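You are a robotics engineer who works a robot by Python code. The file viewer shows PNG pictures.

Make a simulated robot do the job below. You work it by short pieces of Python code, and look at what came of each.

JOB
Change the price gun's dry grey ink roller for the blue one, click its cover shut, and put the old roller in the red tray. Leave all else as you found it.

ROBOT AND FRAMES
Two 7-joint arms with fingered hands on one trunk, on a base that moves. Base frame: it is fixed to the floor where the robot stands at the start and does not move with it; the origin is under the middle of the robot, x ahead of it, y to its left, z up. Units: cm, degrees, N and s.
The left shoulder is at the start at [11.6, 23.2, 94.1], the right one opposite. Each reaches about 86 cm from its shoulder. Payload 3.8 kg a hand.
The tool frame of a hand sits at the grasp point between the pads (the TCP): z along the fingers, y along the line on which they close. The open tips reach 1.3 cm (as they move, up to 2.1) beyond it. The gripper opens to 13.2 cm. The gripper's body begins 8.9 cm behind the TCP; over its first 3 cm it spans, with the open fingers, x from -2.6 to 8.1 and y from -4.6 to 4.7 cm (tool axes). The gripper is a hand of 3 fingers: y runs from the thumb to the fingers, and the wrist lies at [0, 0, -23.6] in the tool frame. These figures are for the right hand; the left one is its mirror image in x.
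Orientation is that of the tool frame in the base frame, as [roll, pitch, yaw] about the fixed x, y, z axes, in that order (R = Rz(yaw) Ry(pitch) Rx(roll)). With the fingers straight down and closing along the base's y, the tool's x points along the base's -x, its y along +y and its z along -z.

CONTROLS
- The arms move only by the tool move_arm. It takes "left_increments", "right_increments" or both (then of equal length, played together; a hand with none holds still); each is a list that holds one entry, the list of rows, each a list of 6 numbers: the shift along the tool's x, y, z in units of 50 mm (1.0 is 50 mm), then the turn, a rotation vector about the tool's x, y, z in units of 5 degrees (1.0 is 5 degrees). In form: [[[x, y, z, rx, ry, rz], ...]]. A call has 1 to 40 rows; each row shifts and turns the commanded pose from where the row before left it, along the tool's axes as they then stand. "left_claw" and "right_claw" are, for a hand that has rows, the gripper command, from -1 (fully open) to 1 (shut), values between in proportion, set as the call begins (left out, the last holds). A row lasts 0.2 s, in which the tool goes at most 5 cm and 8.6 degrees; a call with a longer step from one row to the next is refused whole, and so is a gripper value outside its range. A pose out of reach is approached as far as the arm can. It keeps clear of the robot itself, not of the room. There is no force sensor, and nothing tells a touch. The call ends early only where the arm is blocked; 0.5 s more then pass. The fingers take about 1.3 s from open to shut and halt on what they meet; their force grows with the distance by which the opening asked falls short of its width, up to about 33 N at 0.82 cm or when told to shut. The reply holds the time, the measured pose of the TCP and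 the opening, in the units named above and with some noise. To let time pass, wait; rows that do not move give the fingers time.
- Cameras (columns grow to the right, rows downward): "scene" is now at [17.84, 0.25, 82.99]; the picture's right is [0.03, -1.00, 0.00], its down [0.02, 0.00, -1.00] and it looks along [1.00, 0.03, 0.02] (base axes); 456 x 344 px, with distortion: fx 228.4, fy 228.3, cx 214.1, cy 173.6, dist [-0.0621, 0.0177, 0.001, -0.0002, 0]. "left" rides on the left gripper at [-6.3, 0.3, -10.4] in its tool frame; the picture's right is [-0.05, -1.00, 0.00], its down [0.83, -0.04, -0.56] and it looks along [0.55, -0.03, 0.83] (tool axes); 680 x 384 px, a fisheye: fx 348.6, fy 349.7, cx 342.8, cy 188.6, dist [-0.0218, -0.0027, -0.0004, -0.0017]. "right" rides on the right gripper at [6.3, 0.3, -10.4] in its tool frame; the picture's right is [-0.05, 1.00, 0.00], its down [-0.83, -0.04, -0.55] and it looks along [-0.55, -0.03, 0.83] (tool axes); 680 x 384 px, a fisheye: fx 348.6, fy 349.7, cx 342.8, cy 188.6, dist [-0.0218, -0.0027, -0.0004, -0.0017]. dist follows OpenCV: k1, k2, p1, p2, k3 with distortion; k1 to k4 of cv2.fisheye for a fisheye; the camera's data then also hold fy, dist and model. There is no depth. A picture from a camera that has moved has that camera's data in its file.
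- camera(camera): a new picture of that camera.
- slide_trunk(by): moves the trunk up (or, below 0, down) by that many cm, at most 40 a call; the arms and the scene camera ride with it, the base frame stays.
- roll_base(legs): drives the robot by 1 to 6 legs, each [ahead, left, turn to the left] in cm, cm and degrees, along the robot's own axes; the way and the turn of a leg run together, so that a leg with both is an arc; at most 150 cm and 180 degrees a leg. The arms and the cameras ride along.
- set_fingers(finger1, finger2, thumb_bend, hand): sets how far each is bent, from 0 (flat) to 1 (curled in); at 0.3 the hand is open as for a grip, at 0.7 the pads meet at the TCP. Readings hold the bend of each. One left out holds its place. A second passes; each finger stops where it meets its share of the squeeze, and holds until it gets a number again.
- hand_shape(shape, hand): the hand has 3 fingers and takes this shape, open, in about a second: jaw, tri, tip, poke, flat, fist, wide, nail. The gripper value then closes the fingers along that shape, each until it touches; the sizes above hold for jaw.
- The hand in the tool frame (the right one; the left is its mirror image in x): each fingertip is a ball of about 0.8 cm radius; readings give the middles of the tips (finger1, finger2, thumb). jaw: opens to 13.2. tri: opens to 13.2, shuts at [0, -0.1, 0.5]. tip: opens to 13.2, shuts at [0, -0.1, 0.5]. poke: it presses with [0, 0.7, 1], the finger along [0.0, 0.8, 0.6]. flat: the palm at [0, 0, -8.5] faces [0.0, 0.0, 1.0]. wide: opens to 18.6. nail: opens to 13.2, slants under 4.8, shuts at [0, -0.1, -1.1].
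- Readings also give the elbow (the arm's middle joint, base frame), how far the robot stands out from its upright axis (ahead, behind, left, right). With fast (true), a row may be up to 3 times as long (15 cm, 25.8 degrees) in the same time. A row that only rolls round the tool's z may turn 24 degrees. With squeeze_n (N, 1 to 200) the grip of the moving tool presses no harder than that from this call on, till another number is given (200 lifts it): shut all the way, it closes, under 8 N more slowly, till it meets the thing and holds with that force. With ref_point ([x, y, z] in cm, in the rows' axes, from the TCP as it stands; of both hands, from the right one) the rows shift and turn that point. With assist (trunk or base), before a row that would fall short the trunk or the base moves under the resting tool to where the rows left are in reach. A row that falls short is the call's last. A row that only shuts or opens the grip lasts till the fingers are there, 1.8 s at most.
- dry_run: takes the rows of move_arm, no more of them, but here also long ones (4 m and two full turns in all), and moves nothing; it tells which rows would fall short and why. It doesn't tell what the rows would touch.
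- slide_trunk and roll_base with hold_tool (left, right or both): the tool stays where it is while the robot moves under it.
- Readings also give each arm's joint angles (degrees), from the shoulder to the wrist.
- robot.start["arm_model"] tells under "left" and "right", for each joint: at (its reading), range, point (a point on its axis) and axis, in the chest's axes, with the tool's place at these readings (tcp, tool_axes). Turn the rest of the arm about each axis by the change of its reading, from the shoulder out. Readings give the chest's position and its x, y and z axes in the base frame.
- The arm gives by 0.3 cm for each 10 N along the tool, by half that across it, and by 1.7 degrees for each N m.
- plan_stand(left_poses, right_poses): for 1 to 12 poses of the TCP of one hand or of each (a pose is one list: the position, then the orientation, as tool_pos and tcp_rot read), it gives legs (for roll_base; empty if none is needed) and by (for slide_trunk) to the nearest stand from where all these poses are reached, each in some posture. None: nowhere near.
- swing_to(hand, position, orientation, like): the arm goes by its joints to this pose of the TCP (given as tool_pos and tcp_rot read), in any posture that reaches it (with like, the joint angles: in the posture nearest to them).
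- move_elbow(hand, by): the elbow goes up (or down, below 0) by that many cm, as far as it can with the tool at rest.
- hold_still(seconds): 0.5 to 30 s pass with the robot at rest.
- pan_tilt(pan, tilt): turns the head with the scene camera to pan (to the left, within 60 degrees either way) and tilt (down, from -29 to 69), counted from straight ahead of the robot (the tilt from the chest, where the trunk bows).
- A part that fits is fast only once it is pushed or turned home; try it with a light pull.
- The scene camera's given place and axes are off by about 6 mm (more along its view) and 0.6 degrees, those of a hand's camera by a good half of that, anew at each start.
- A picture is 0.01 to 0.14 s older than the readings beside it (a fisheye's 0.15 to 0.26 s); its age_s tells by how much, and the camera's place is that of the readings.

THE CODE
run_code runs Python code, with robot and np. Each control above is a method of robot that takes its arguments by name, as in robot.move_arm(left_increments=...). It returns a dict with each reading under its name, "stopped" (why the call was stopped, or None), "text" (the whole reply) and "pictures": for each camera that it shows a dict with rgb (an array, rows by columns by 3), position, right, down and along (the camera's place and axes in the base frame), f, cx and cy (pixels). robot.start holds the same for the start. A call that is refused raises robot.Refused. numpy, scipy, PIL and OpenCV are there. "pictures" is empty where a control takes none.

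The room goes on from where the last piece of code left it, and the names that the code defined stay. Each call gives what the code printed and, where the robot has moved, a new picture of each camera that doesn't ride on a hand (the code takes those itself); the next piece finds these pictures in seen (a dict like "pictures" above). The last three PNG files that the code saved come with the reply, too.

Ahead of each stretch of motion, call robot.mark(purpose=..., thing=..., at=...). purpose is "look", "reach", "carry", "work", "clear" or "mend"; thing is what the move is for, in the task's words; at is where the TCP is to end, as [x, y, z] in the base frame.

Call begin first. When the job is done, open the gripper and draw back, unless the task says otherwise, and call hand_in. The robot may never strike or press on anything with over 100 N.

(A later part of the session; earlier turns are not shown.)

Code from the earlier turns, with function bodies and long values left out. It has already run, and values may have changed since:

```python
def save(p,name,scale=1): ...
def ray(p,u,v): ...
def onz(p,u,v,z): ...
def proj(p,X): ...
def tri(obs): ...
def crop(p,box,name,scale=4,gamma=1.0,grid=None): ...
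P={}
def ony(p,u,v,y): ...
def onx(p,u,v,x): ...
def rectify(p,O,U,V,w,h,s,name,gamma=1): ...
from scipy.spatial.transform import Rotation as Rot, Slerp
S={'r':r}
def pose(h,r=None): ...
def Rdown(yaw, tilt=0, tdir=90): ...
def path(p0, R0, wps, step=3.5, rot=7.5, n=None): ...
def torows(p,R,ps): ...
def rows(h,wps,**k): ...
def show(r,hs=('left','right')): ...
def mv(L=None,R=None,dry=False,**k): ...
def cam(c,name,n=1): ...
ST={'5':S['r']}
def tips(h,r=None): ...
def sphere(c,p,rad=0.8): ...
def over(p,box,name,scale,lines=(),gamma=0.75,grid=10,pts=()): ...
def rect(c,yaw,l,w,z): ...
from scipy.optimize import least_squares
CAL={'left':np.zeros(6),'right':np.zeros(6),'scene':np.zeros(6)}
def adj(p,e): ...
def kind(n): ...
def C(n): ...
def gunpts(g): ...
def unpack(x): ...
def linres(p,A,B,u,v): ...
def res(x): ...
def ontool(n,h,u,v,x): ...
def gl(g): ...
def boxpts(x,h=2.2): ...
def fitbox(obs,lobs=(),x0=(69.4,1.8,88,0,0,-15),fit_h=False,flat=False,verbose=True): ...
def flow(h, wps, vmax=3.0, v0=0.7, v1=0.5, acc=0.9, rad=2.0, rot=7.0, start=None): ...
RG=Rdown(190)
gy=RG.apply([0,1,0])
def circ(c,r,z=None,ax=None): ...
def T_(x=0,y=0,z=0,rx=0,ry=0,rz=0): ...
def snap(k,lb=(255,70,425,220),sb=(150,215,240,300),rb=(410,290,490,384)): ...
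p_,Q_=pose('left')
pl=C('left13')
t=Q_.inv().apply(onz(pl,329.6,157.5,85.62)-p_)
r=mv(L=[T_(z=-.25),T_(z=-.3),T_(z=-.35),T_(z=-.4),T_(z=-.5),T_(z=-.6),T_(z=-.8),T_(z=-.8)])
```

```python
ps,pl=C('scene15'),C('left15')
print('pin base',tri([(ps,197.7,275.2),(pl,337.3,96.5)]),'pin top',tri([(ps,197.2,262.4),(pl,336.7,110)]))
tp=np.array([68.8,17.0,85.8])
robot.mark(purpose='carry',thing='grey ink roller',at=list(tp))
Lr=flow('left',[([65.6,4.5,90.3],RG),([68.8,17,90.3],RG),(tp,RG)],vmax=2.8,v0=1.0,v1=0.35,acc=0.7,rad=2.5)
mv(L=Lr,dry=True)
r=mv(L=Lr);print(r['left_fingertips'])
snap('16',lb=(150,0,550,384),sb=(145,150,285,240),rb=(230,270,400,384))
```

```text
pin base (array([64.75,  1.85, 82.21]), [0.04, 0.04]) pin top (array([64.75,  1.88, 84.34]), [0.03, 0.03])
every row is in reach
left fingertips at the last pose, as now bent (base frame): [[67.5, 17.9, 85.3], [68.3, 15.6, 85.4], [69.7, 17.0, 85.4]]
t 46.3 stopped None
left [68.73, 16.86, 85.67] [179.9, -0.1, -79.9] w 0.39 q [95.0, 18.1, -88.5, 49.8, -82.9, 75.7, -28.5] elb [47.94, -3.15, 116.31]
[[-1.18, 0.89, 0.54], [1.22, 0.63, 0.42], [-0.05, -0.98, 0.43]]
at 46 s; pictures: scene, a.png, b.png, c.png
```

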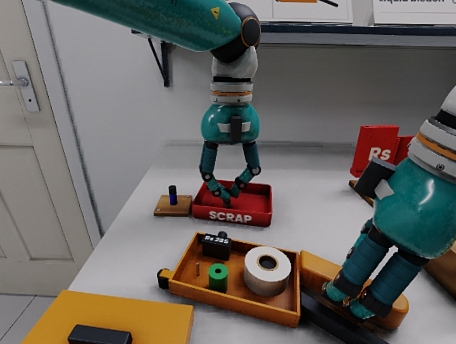

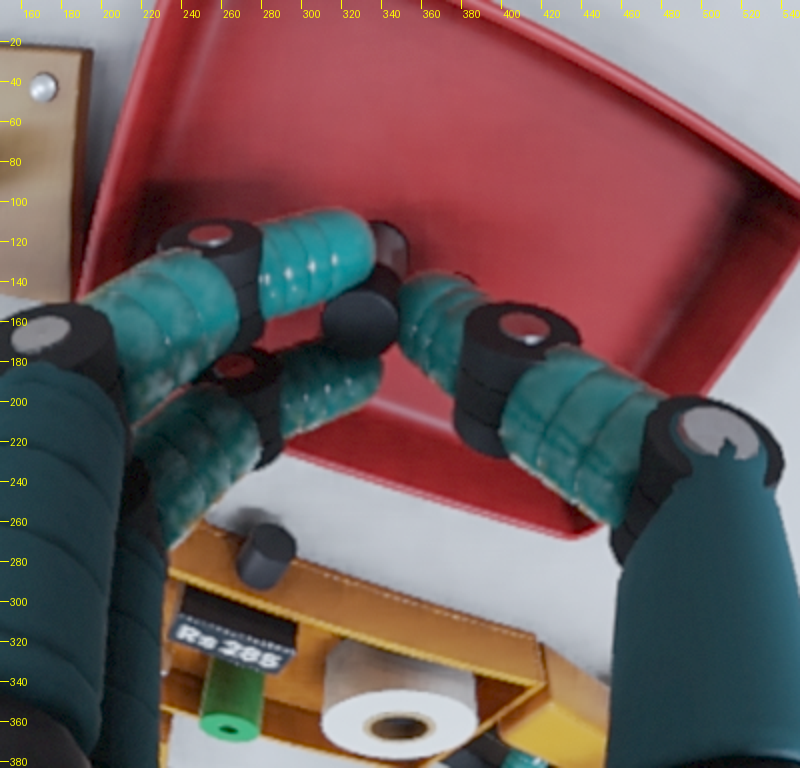

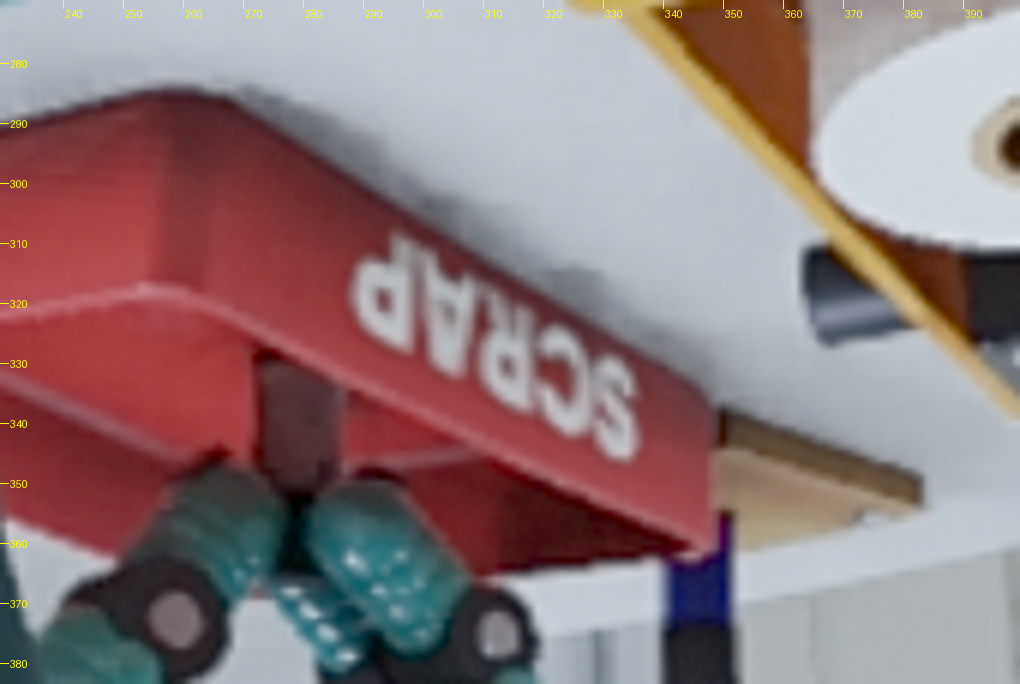

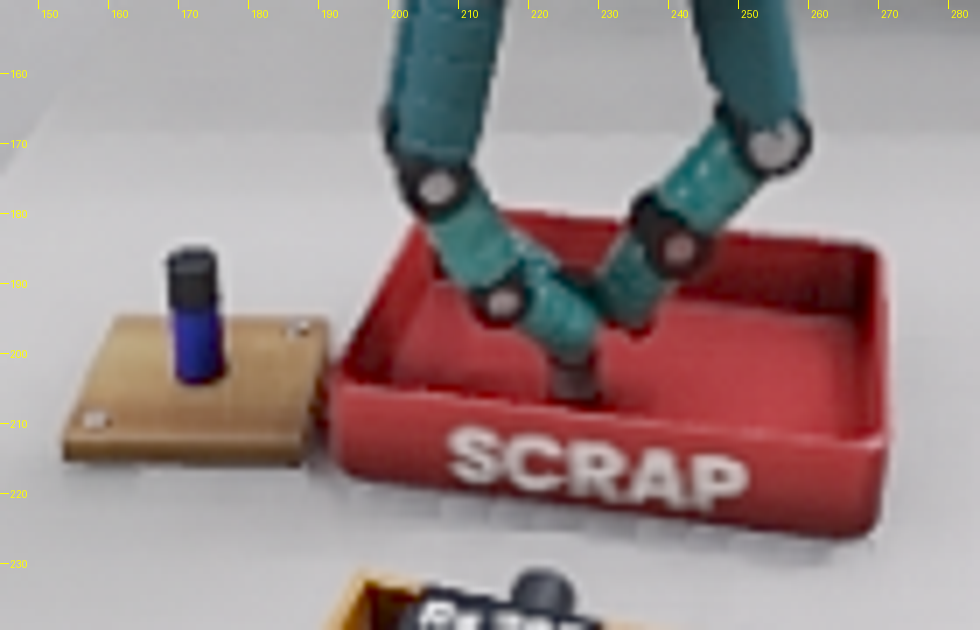

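```python
robot.mark(purpose='clear',thing='grey ink roller',at=[68.7,16.9,85.7])
r=mv(L=[T_()],left_claw=0.62)
B=np.array([58.77,17.33,86.13]);hov=B-0.35*gy;hov[2]=88.5
robot.mark(purpose='reach',thing='blue ink roller',at=list(hov))
p_,Q_=pose('left')
Lr=flow('left',[([p_[0],p_[1],90.0],RG),([hov[0]+1,hov[1],90.0],RG),(hov,RG)],vmax=2.5,v0=0.6,v1=0.5,acc=0.7,rad=1.6)
r=mv(L=Lr+[T_()]);print(r['left_fingertips'])
snap('17',lb=(255,70,425,220),sb=(145,150,285,240),rb=(230,270,400,384))
```

```text
t 47.4 stopped None
left [68.74, 16.83, 85.65] [179.9, -0.1, -79.9] w 2.45 q [95.0, 18.1, -88.5, 49.9, -82.9, 75.7, -28.5] elb [47.94, -3.15, 116.31]
t 49.5 stopped None
left [59.02, 17.55, 88.53] [179.9, -0.1, -79.9] w 2.44 q [94.5, 35.1, -87.7, 65.4, -82.9, 76.5, -29.9] elb [38.93, -3.02, 118.91]
[[-1.24, 2.16, 0.54], [1.26, 2.0, 0.46], [0.0, -2.17, 0.31]]
at 50 s; pictures: scene, a.png, b.png, c.png
```

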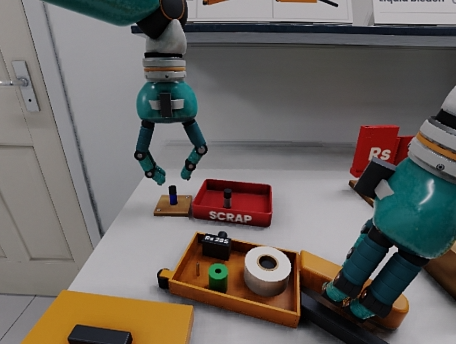

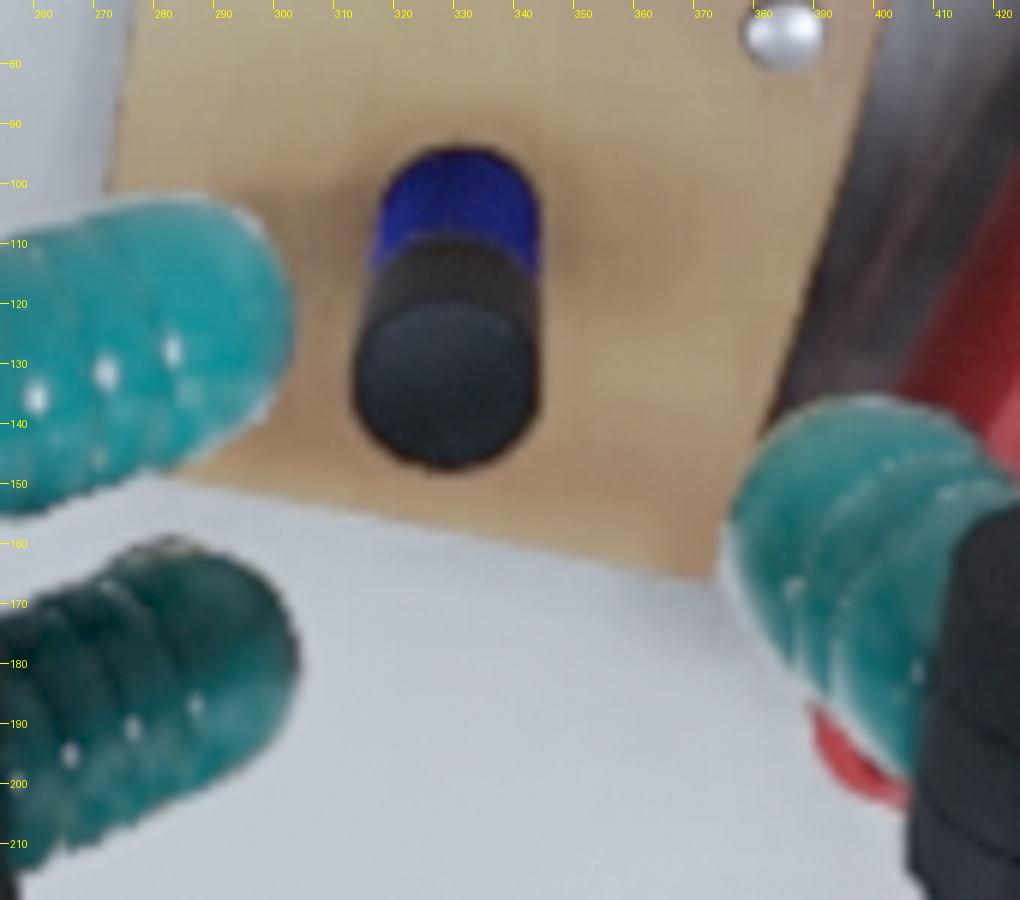

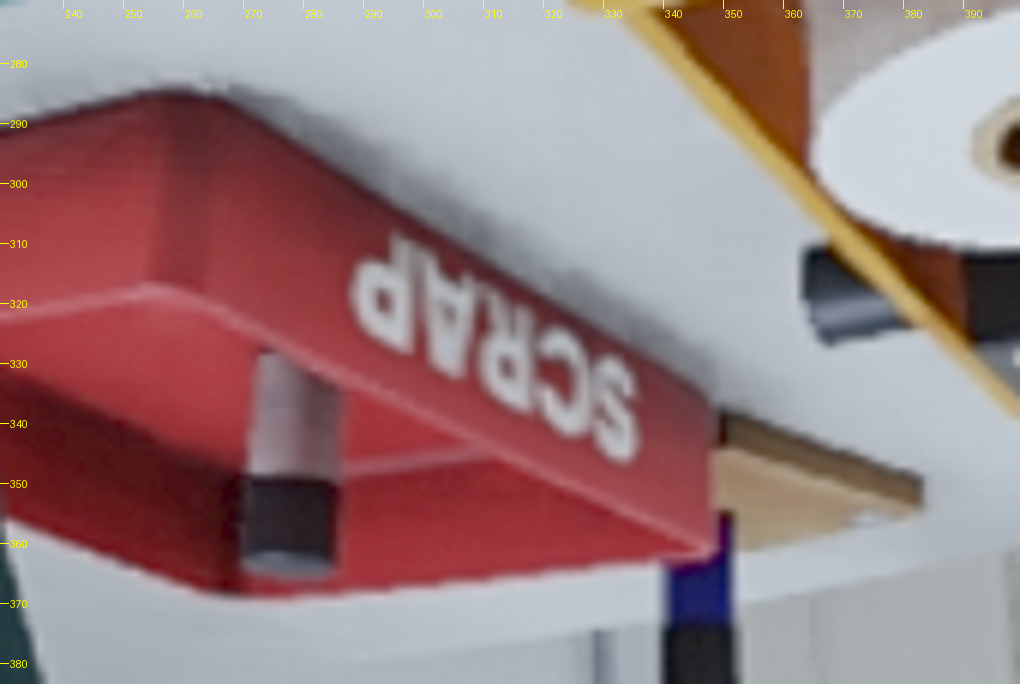

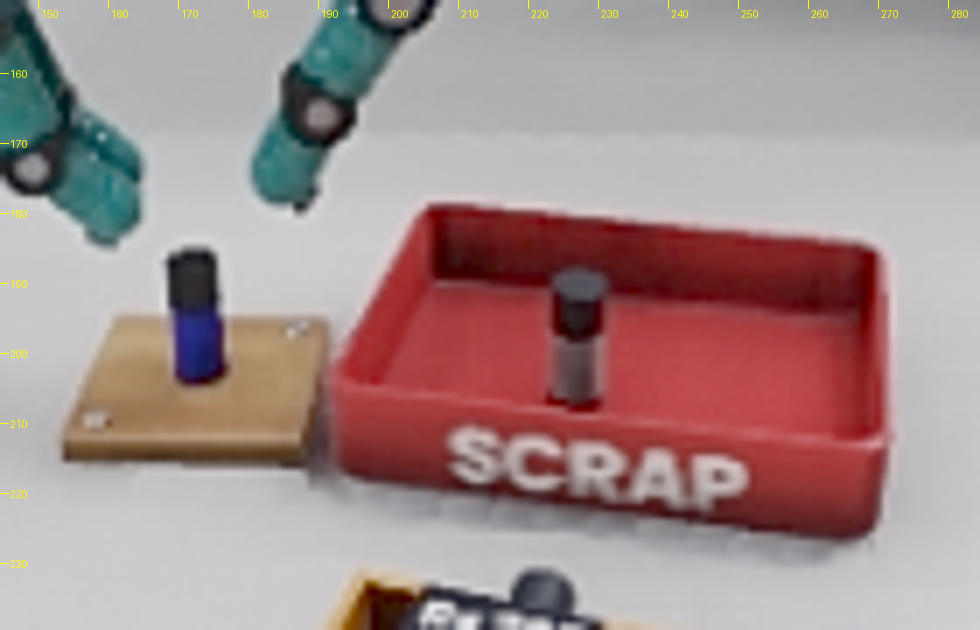

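```python
p_,Q_=pose('left');pl,ps,pr=C('left17'),C('scene17'),C('right17')
X,e=tri([(pl,328.8,133.8),(ps,171.8,186.9)]);print(X,e,Q_.inv().apply(X-p_))
for z in (85.9,86.0,86.1,86.2): print(z,Q_.inv().apply(onz(pl,328.8,133.8,z)-p_),np.linalg.norm(onz(pl,313.2,133.8,z)-onz(pl,344.6,133.8,z)))
print('board screws',tri([(pl,385,75.3),(ps,187,196.5)]))
print('base far edge',Q_.inv().apply(onz(pl,331,93.7,82.6)-p_))
print('grey dia',[np.linalg.norm(onz(C('left13'),309.8,157.5,85.62)-onz(C('left13'),349.3,157.5,85.62))])
```

```text
[58.7  17.26 85.96] [0.06, 0.06] [0.23 0.36 2.57]
85.9 [0.26 0.41 2.63] 1.2824615826622483
86.0 [0.21 0.41 2.53] 1.2725419260683948
86.1 [0.17 0.41 2.43] 1.2626222694745355
86.2 [0.12 0.41 2.33] 1.2527026128806689
board screws (array([60.89, 19.39, 82.74]), [0.1, 0.1])
base far edge [-0.38  0.45  5.93]
grey dia [np.float64(1.336286126496647)]
at 50 s; pictures: none, as the robot has not moved
```

```python
robot.mark(purpose='reach',thing='blue ink roller',at=[59.0,17.4,86.0])
r=mv(L=[T_(.1,.05,.4),T_(z=.6),T_(z=.6),T_(z=.55),T_(z=.4),T_()]);print(r['left_fingertips'])
snap('18',sb=(145,150,215,220),rb=(300,320,400,384))
```

```text
t 51.0 stopped None
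left [59.02, 17.36, 86.03] [179.9, 0.0, -79.9] w 2.44 q [92.4, 33.9, -88.4, 64.3, -84.1, 74.4, -30.1] elb [39.14, -3.29, 117.25]
[[-1.24, 2.16, 0.54], [1.26, 2.0, 0.46], [0.0, -2.17, 0.31]]
at 51 s; pictures: scene, a.png, b.png, c.png
```

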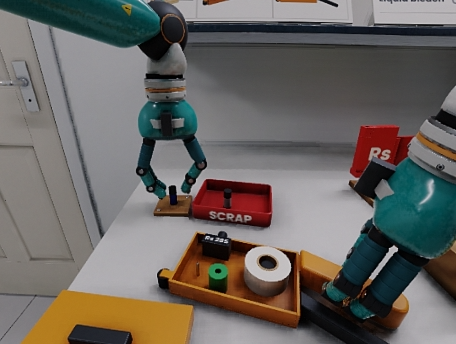

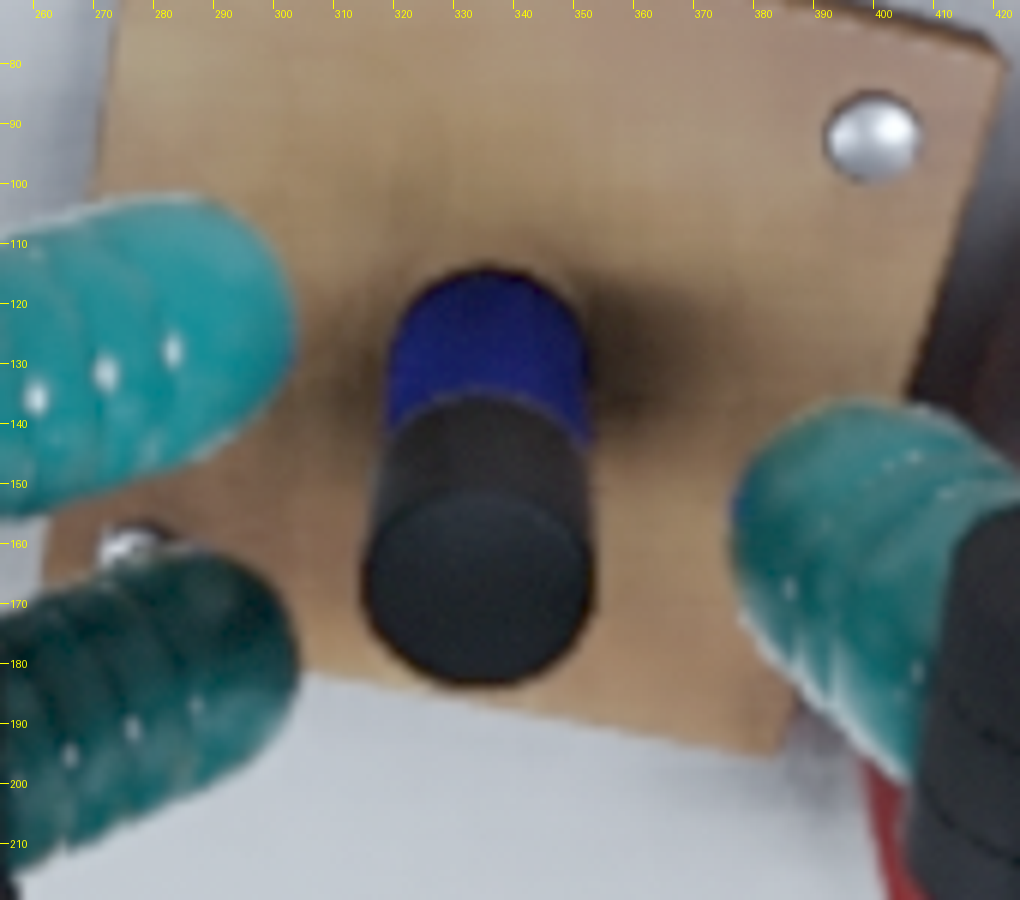

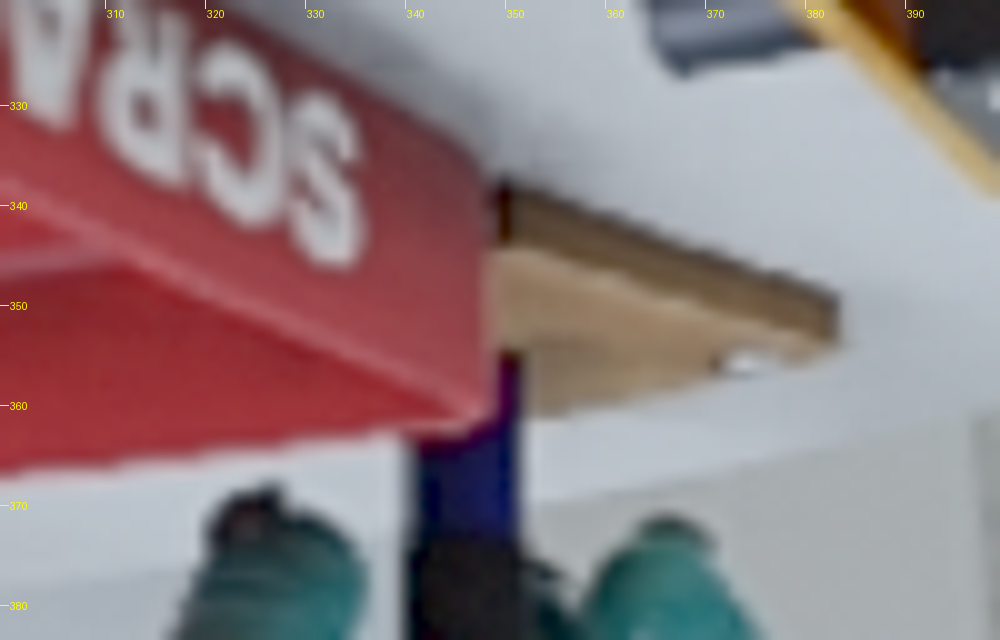

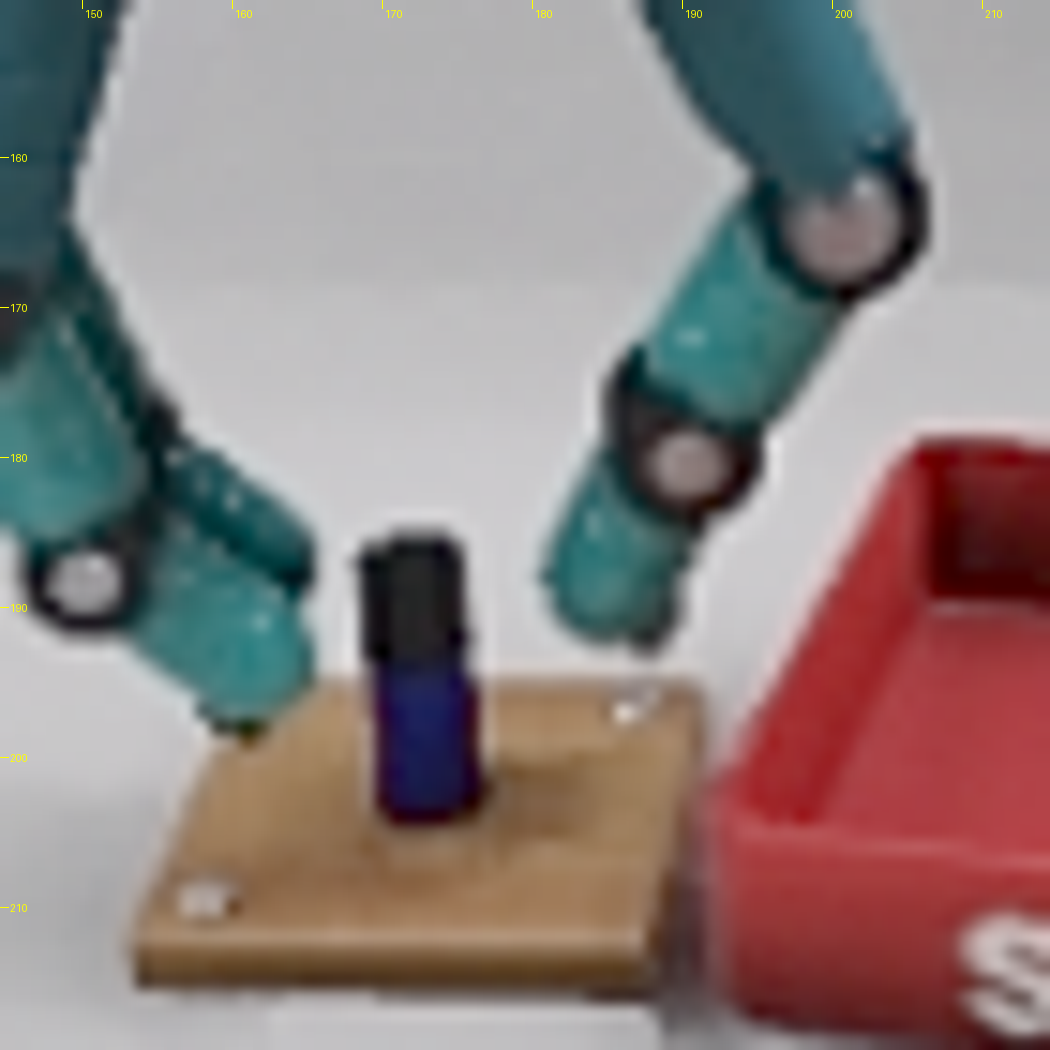

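```python
robot.mark(purpose='reach',thing='blue ink roller',at=[59.03,17.3,85.95])
r=mv(L=[T_(.08,0,.08),T_(),T_(),T_(),T_(),T_(),T_()],left_claw=1,squeeze_n=14);print(r['left_fingertips'],r['left_bend'])
snap('19',sb=(145,150,215,220),rb=(300,320,400,384))
```

```text
t 52.7 stopped None
left [59.01, 17.2, 86.03] [179.9, -0.1, -79.9] w 0.34 q [92.4, 34.0, -88.5, 64.6, -84.1, 74.3, -29.9] elb [38.74, -3.29, 117.48]
[[-1.15, 0.97, 0.48], [1.17, 0.65, 0.47], [0.03, -0.95, 0.29]] [0.69, 0.7, 0.69]
at 53 s; pictures: scene, a.png, b.png, c.png
```

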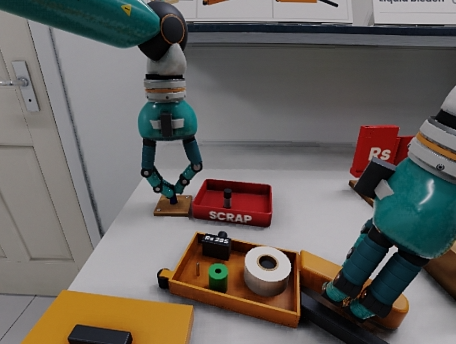

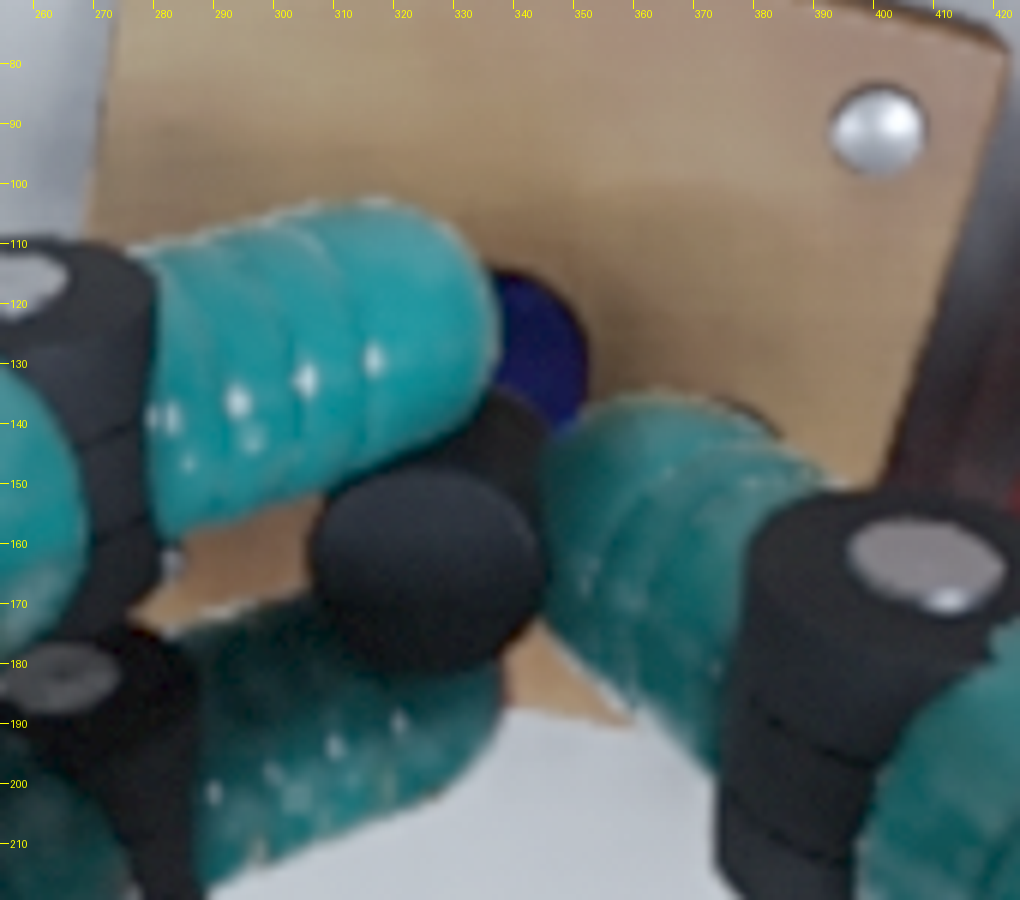

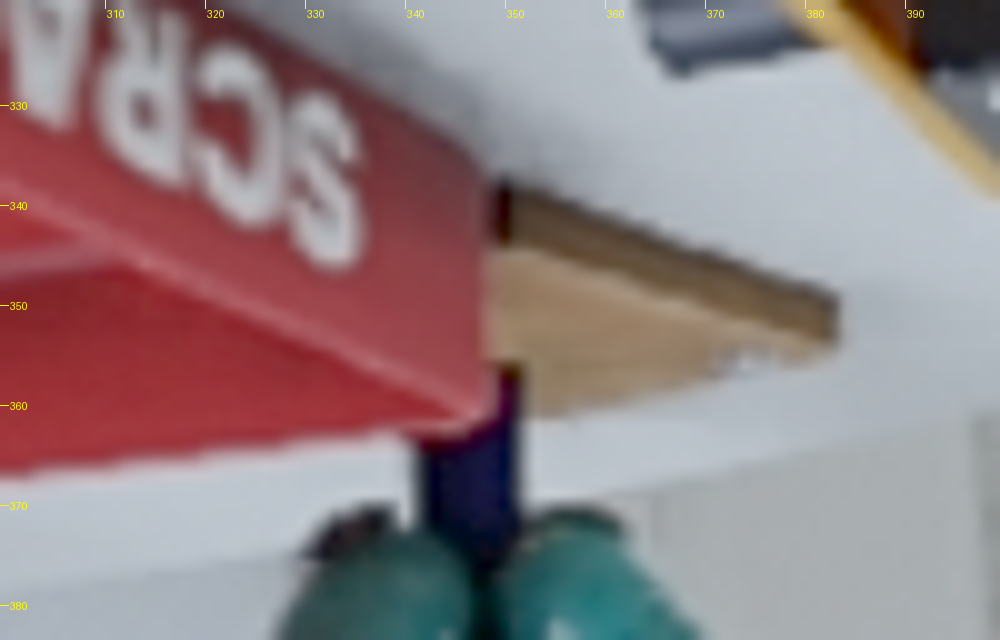

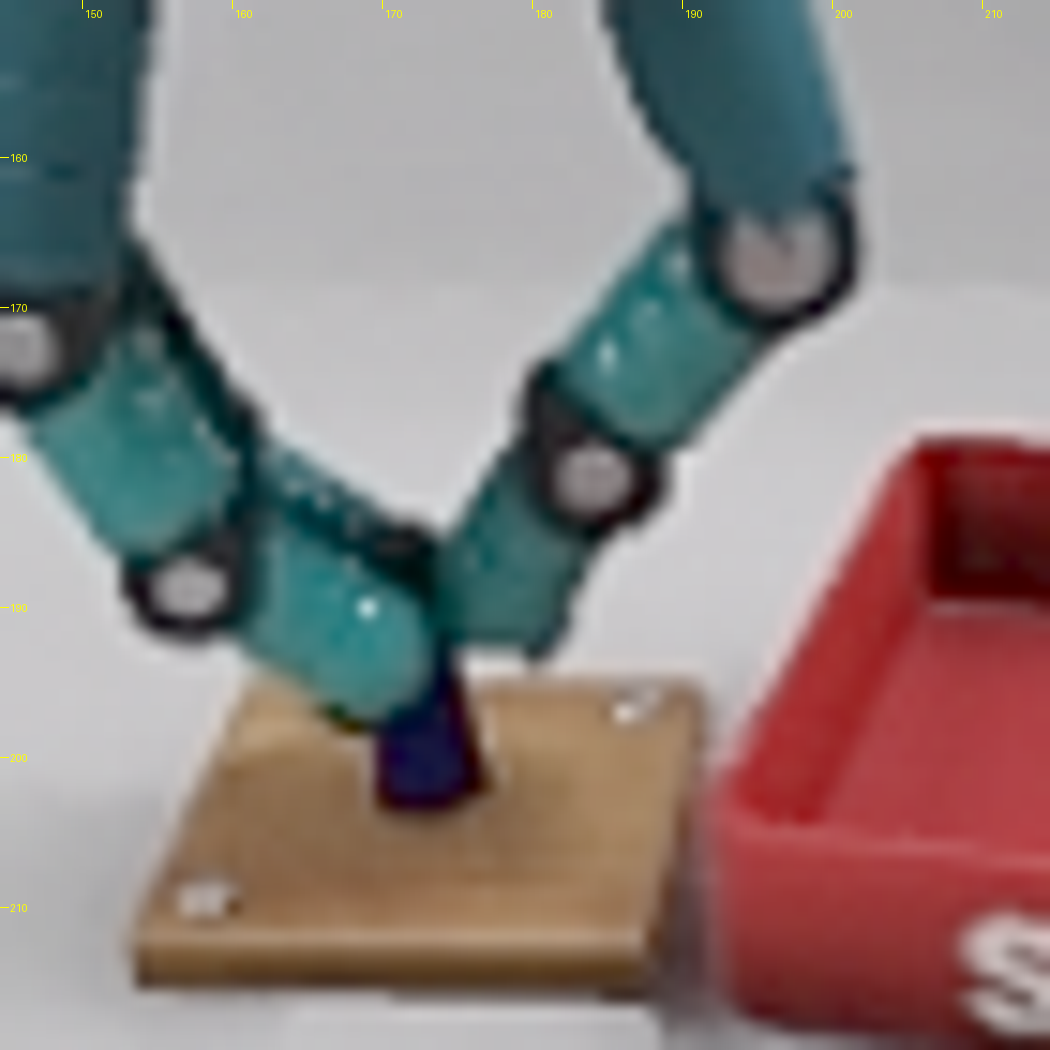

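```python
robot.mark(purpose='carry',thing='blue ink roller',at=[59.0,17.2,89.3])
r=mv(L=[T_(z=-.3),T_(z=-.45),T_(z=-.65),T_(z=-.9),T_(z=-1.0)]);print(r['left_fingertips'],r['left_bend'])
snap('20',lb=(255,40,425,220),sb=(145,140,225,220),rb=(300,320,400,384))
```

```text
t 54.2 stopped None
left [58.94, 17.3, 89.19] [179.9, 0.0, -79.9] w 0.34 q [94.9, 36.2, -87.3, 67.1, -82.8, 77.0, -29.2] elb [38.14, -3.12, 119.23]
[[-1.15, 0.97, 0.48], [1.17, 0.65, 0.47], [0.03, -0.95, 0.29]] [0.69, 0.7, 0.69]
at 54 s; pictures: scene, a.png, b.png, c.png
```

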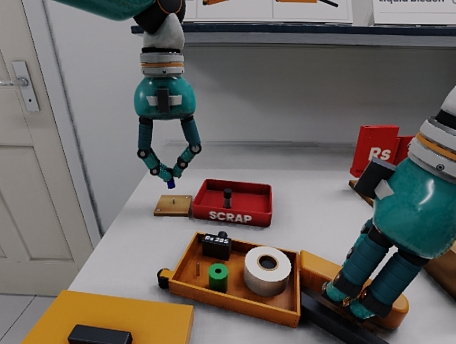

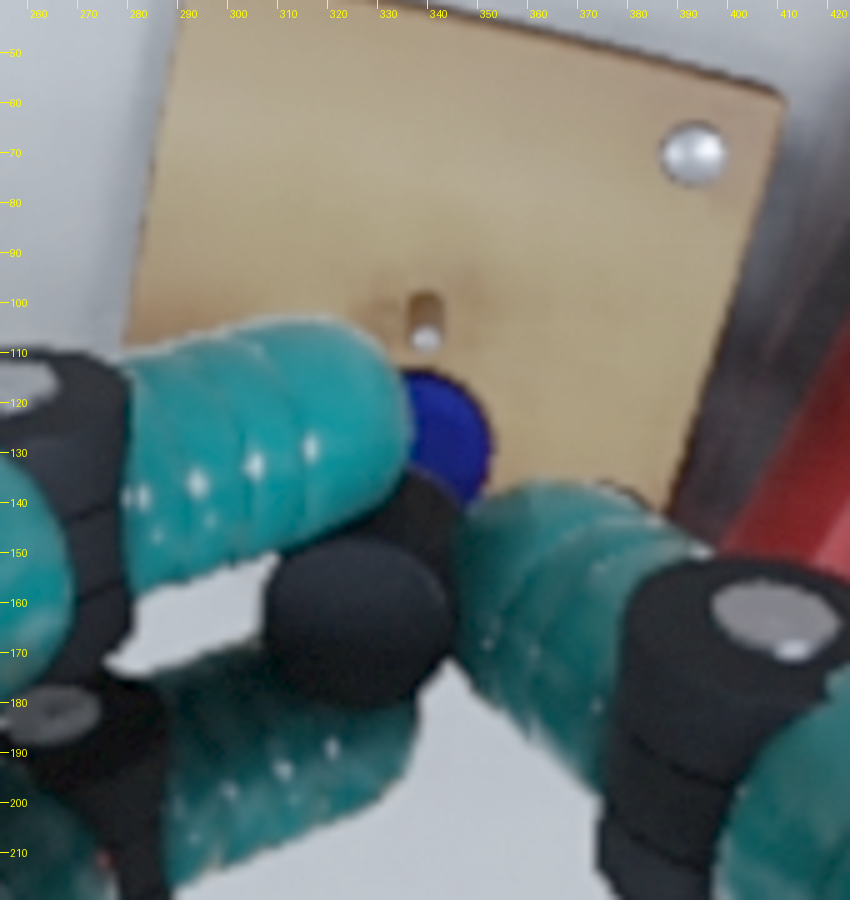

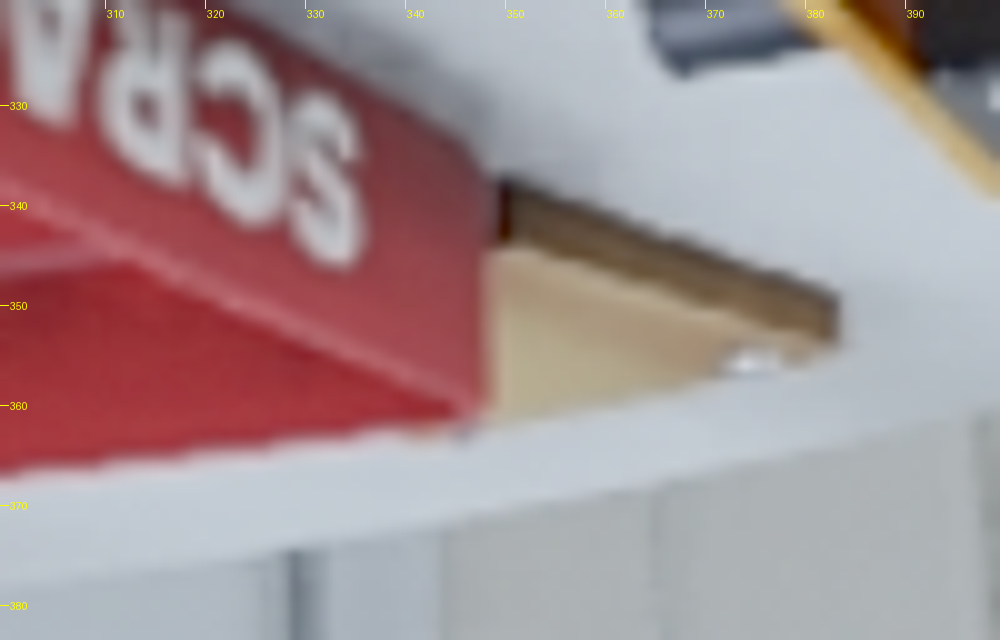

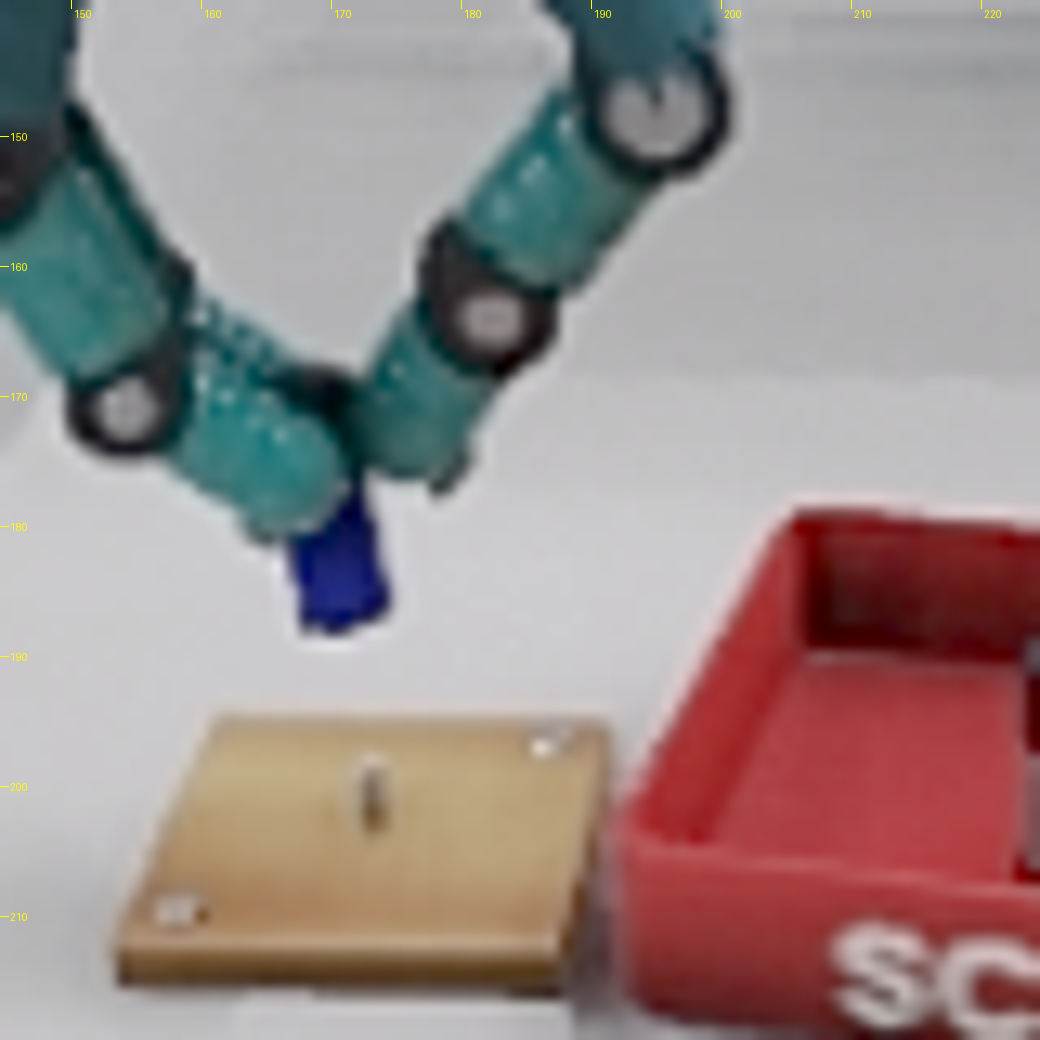

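```python
def toolcam(n):
    p,Q=pose('left',ST[n[len(kind(n)):]]);c=dict(C(n))
    if kind(n)=='left':
        c=dict(P[n]);c['position']=np.array([-6.3,.3,-10.4])
        for k in('right','down','along'): c[k]=Q.inv().apply(P[n][k])
        c['position']=Q.inv().apply(P[n]['position']-p);return c
    c['position']=Q.inv().apply(c['position']-p)
    for k in('right','down','along'): c[k]=Q.inv().apply(c[k])
    return c
# fixed left-camera pose in the tool frame: mean over all states
LC=[toolcam('left'+k) for k in ST if 'left'+k in P]
lc=dict(LC[0])
for k in('position','right','down','along'): lc[k]=np.mean([c[k] for c in LC],0)
print(lc['position'],np.std([c['position'] for c in LC],0));lc=adj(lc,CAL['left'])
def LT(n): c=dict(lc);c['rgb']=P[n]['rgb'];return c
def ring(top,a,s,r):
    a=np.array(a)/np.linalg.norm(a);e=np.cross(a,[0,1,0]);e/=np.linalg.norm(e);f=np.cross(a,e);t=np.linspace(0,2*np.pi,200)[:,None]
    return np.array(top)+s*a+r*(np.cos(t)*e+np.sin(t)*f)
crop(P['left20'],(300,105,360,190),'a.png',12,0.45,5)
crop(P['left18'],(300,105,360,190),'b.png',12,0.45,5)
```

```text
[ -6.27   0.37 -10.43] [0.09 0.08 0.07]
at 54 s; pictures: a.png, b.png
```

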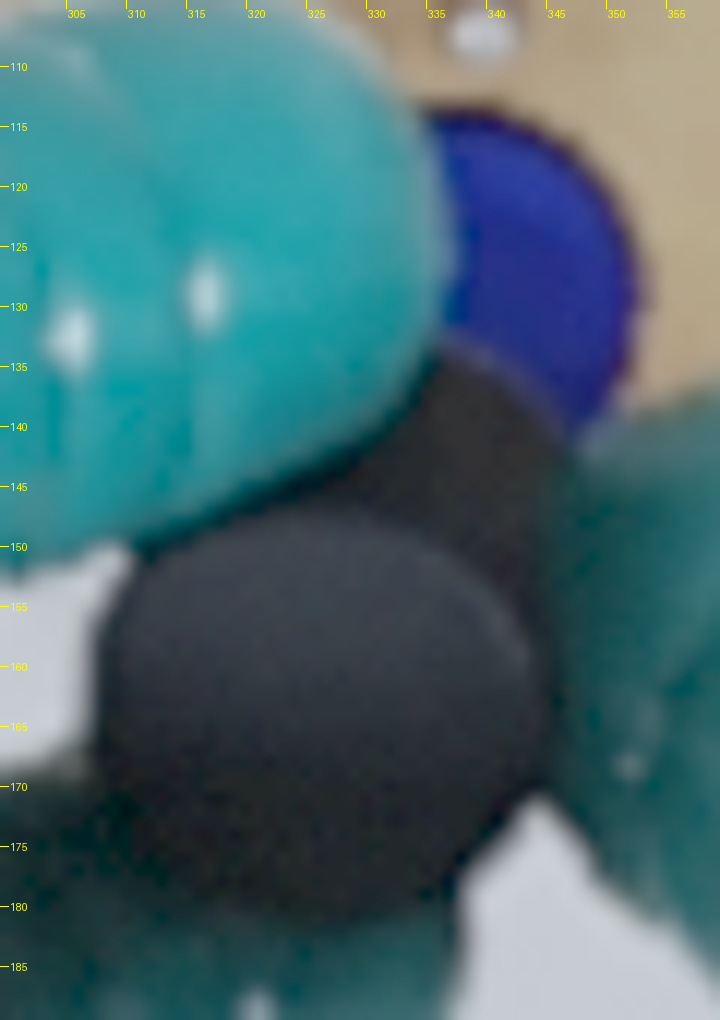

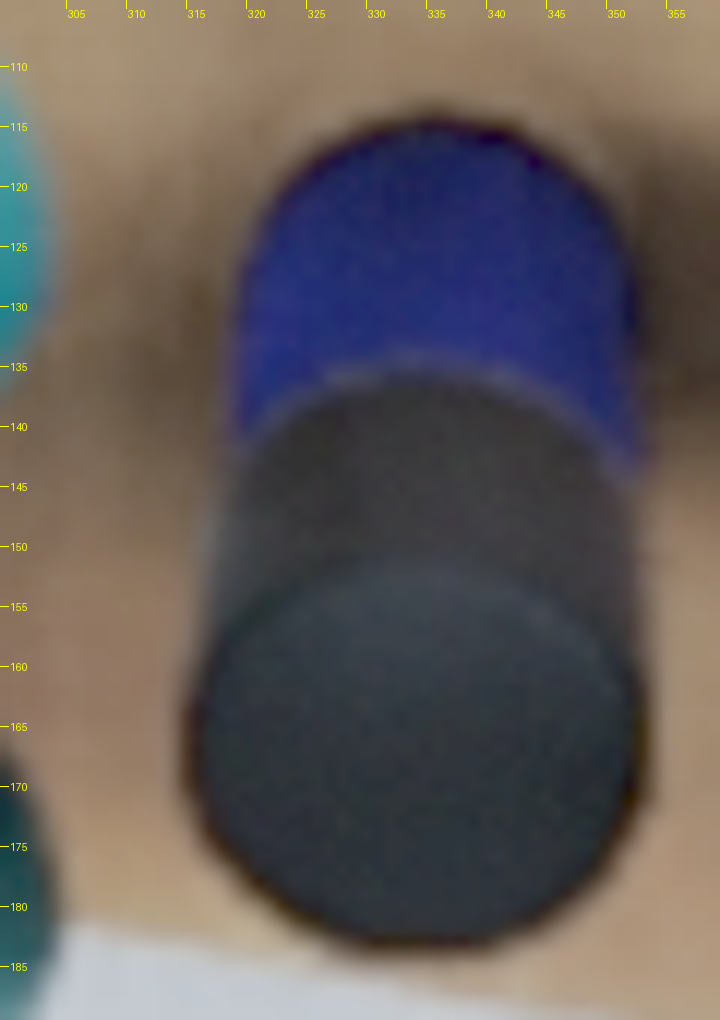

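```python
def ringres(c,top,a,s,r,pts):
    uv=proj(c,ring(top,a,s,r));cen=uv.mean(0);out=[]
    ang=np.arctan2(*(uv-cen).T[::-1]);rad=np.linalg.norm(uv-cen,axis=1);o=np.argsort(ang)
    for q in pts:
        d=np.array(q)-cen;out.append(np.linalg.norm(d)-np.interp(np.arctan2(d[1],d[0]),ang[o],rad[o],period=2*np.pi))
    return out
def px(X,Y,box=(300,105),s=12): return (X/s-.5+box[0],Y/s-.5+box[1])
top18=[px(*q) for q in [(181,750),(420,955),(653,750),(425,562),(240,890),(600,890),(590,615),(260,615)]]
bot18=[px(*q) for q in [(440,110),(330,142),(540,142),(255,230),(620,220)]]
cap18=[px(*q) for q in [(420,370),(300,402),(560,410)]]
def f(x): return np.r_[ringres(lc,[x[0],x[1],0.0],[0,0,1],0,x[2],top18),ringres(lc,[x[0],x[1],0.0],[0,0,1],x[4],x[3],bot18),ringres(lc,[x[0],x[1],0.0],[0,0,1],x[5],x[2],cap18)]
s=least_squares(f,[.2,.3,.65,.7,3.4,1.3]);print(s.x,s.fun.round(1));rc,rb,Lr_,Lc=s.x[2:]
top20=[px(*q) for q in [(88,690),(320,928),(320,508),(490,840),(480,580),(135,565),(545,690)]]
bot20=[px(*q) for q in [(460,106),(540,128),(610,190),(644,290)]]
cap20=[px(*q) for q in [(470,357),(540,410)]]
def f2(x):
    a=[x[3],x[4],1];return np.r_[ringres(lc,x[:3],a,0,rc,top20),ringres(lc,x[:3],a,Lr_,rb,bot20),ringres(lc,x[:3],a,Lc,rc,cap20),(x[2]+.1)/.15]
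s=least_squares(f2,[.1,.6,0,.03,-.1]);print(s.x,s.fun.round(1))
RT=s.x[:3].copy();RA=np.array([s.x[3],s.x[4],1]);RA/=np.linalg.norm(RA);RB=RT+Lr_*RA;print('bottom',RB,'axis',RA.round(3))
p_,Q_=pose('left');over(C('scene20'),(155,160,190,195),'c.png',28,[p_+Q_.apply(ring(RT,RA,k,r_)) for k,r_ in ((0,rc),(Lr_,rb))],grid=5)
```

```text
[0.21 0.22 0.67 0.7  3.32 1.25] [ 0.4 -0.5  0.  -0.4  0.2  0.1  0.5 -0.4  0.2  0.  -0.3 -0.   0.1 -0.1
  0.2 -0. ]
[ 0.04  0.53 -0.04  0.04 -0.1 ] [-0.7  0.5 -0.4 -1.2 -0.2  0.   0.2 -0.2 -0.  -0.1 -0.1  0.3  0.4  0.4]
bottom [0.16 0.19 3.26] axis [ 0.04 -0.1   0.99]
at 54 s; pictures: c.png
```

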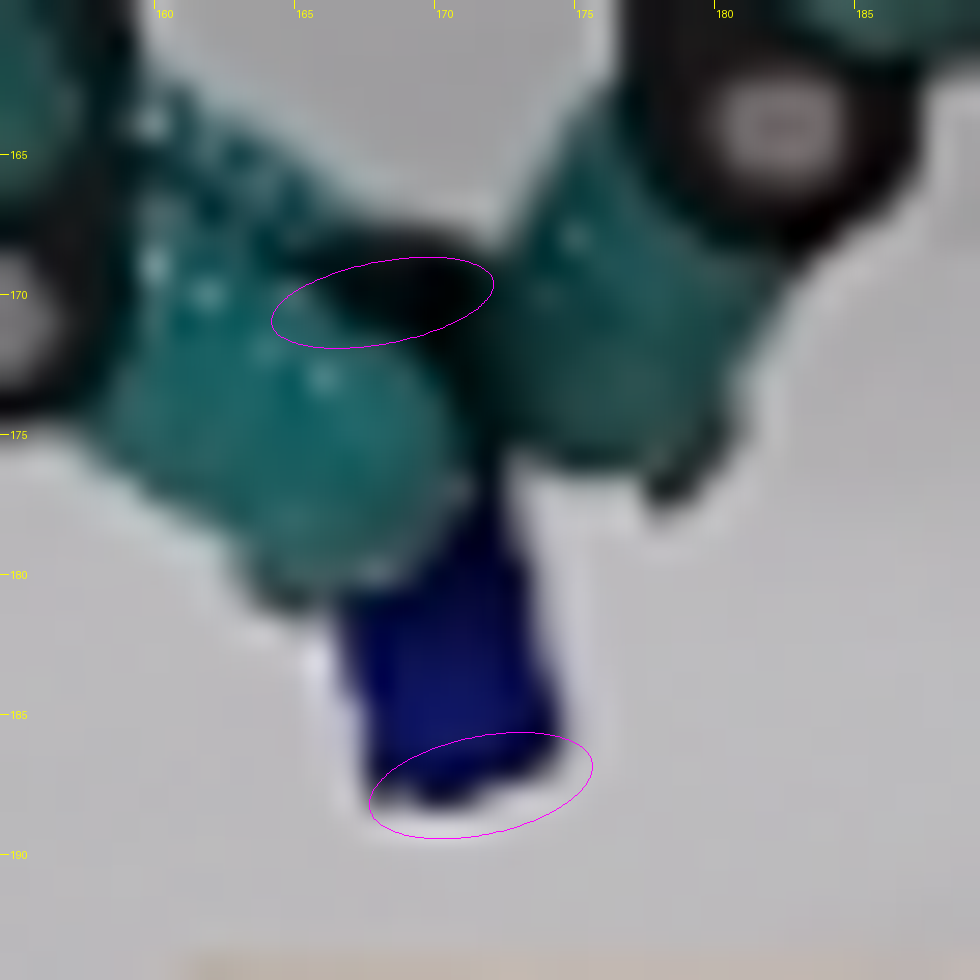

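```python
def upright(R0,a):
    w=R0.apply(a);k=np.cross(w,[0,0,-1.]);return Rot.from_rotvec(k/np.linalg.norm(k)*np.arcsin(np.linalg.norm(k)))*R0
RI=upright(RG,RA);PIN=np.array([64.75,1.87,84.34])
ip=PIN+[0,0,.55]-RI.apply(RB);print(ip,RI.as_euler('xyz',degrees=True))
robot.mark(purpose='carry',thing='blue ink roller',at=list(ip))
Lr=flow('left',[([60,14.5,90.2],RG),([ip[0],ip[1],90.2],RI),(ip,RI)],vmax=2.6,v0=1.0,v1=0.35,acc=0.6,rad=1.5)
r=mv(L=Lr+[T_()]);print(r['left_fingertips'])
snap('21',lb=(285,75,385,190),sb=(170,215,230,290),rb=(425,300,490,384))
```

```text
[65.26  2.01 88.11] [174.08   2.   -80.1 ]
t 56.9 stopped None
left [65.05, 1.76, 88.06] [174.4, 1.8, -80.2] w 0.34 q [99.1, 34.8, -92.1, 100.2, -89.5, 76.8, 6.5] elb [39.81, -3.32, 121.17]
[[-1.15, 0.97, 0.48], [1.17, 0.65, 0.47], [0.03, -0.95, 0.29]]
at 57 s; pictures: scene, a.png, b.png, c.png
```

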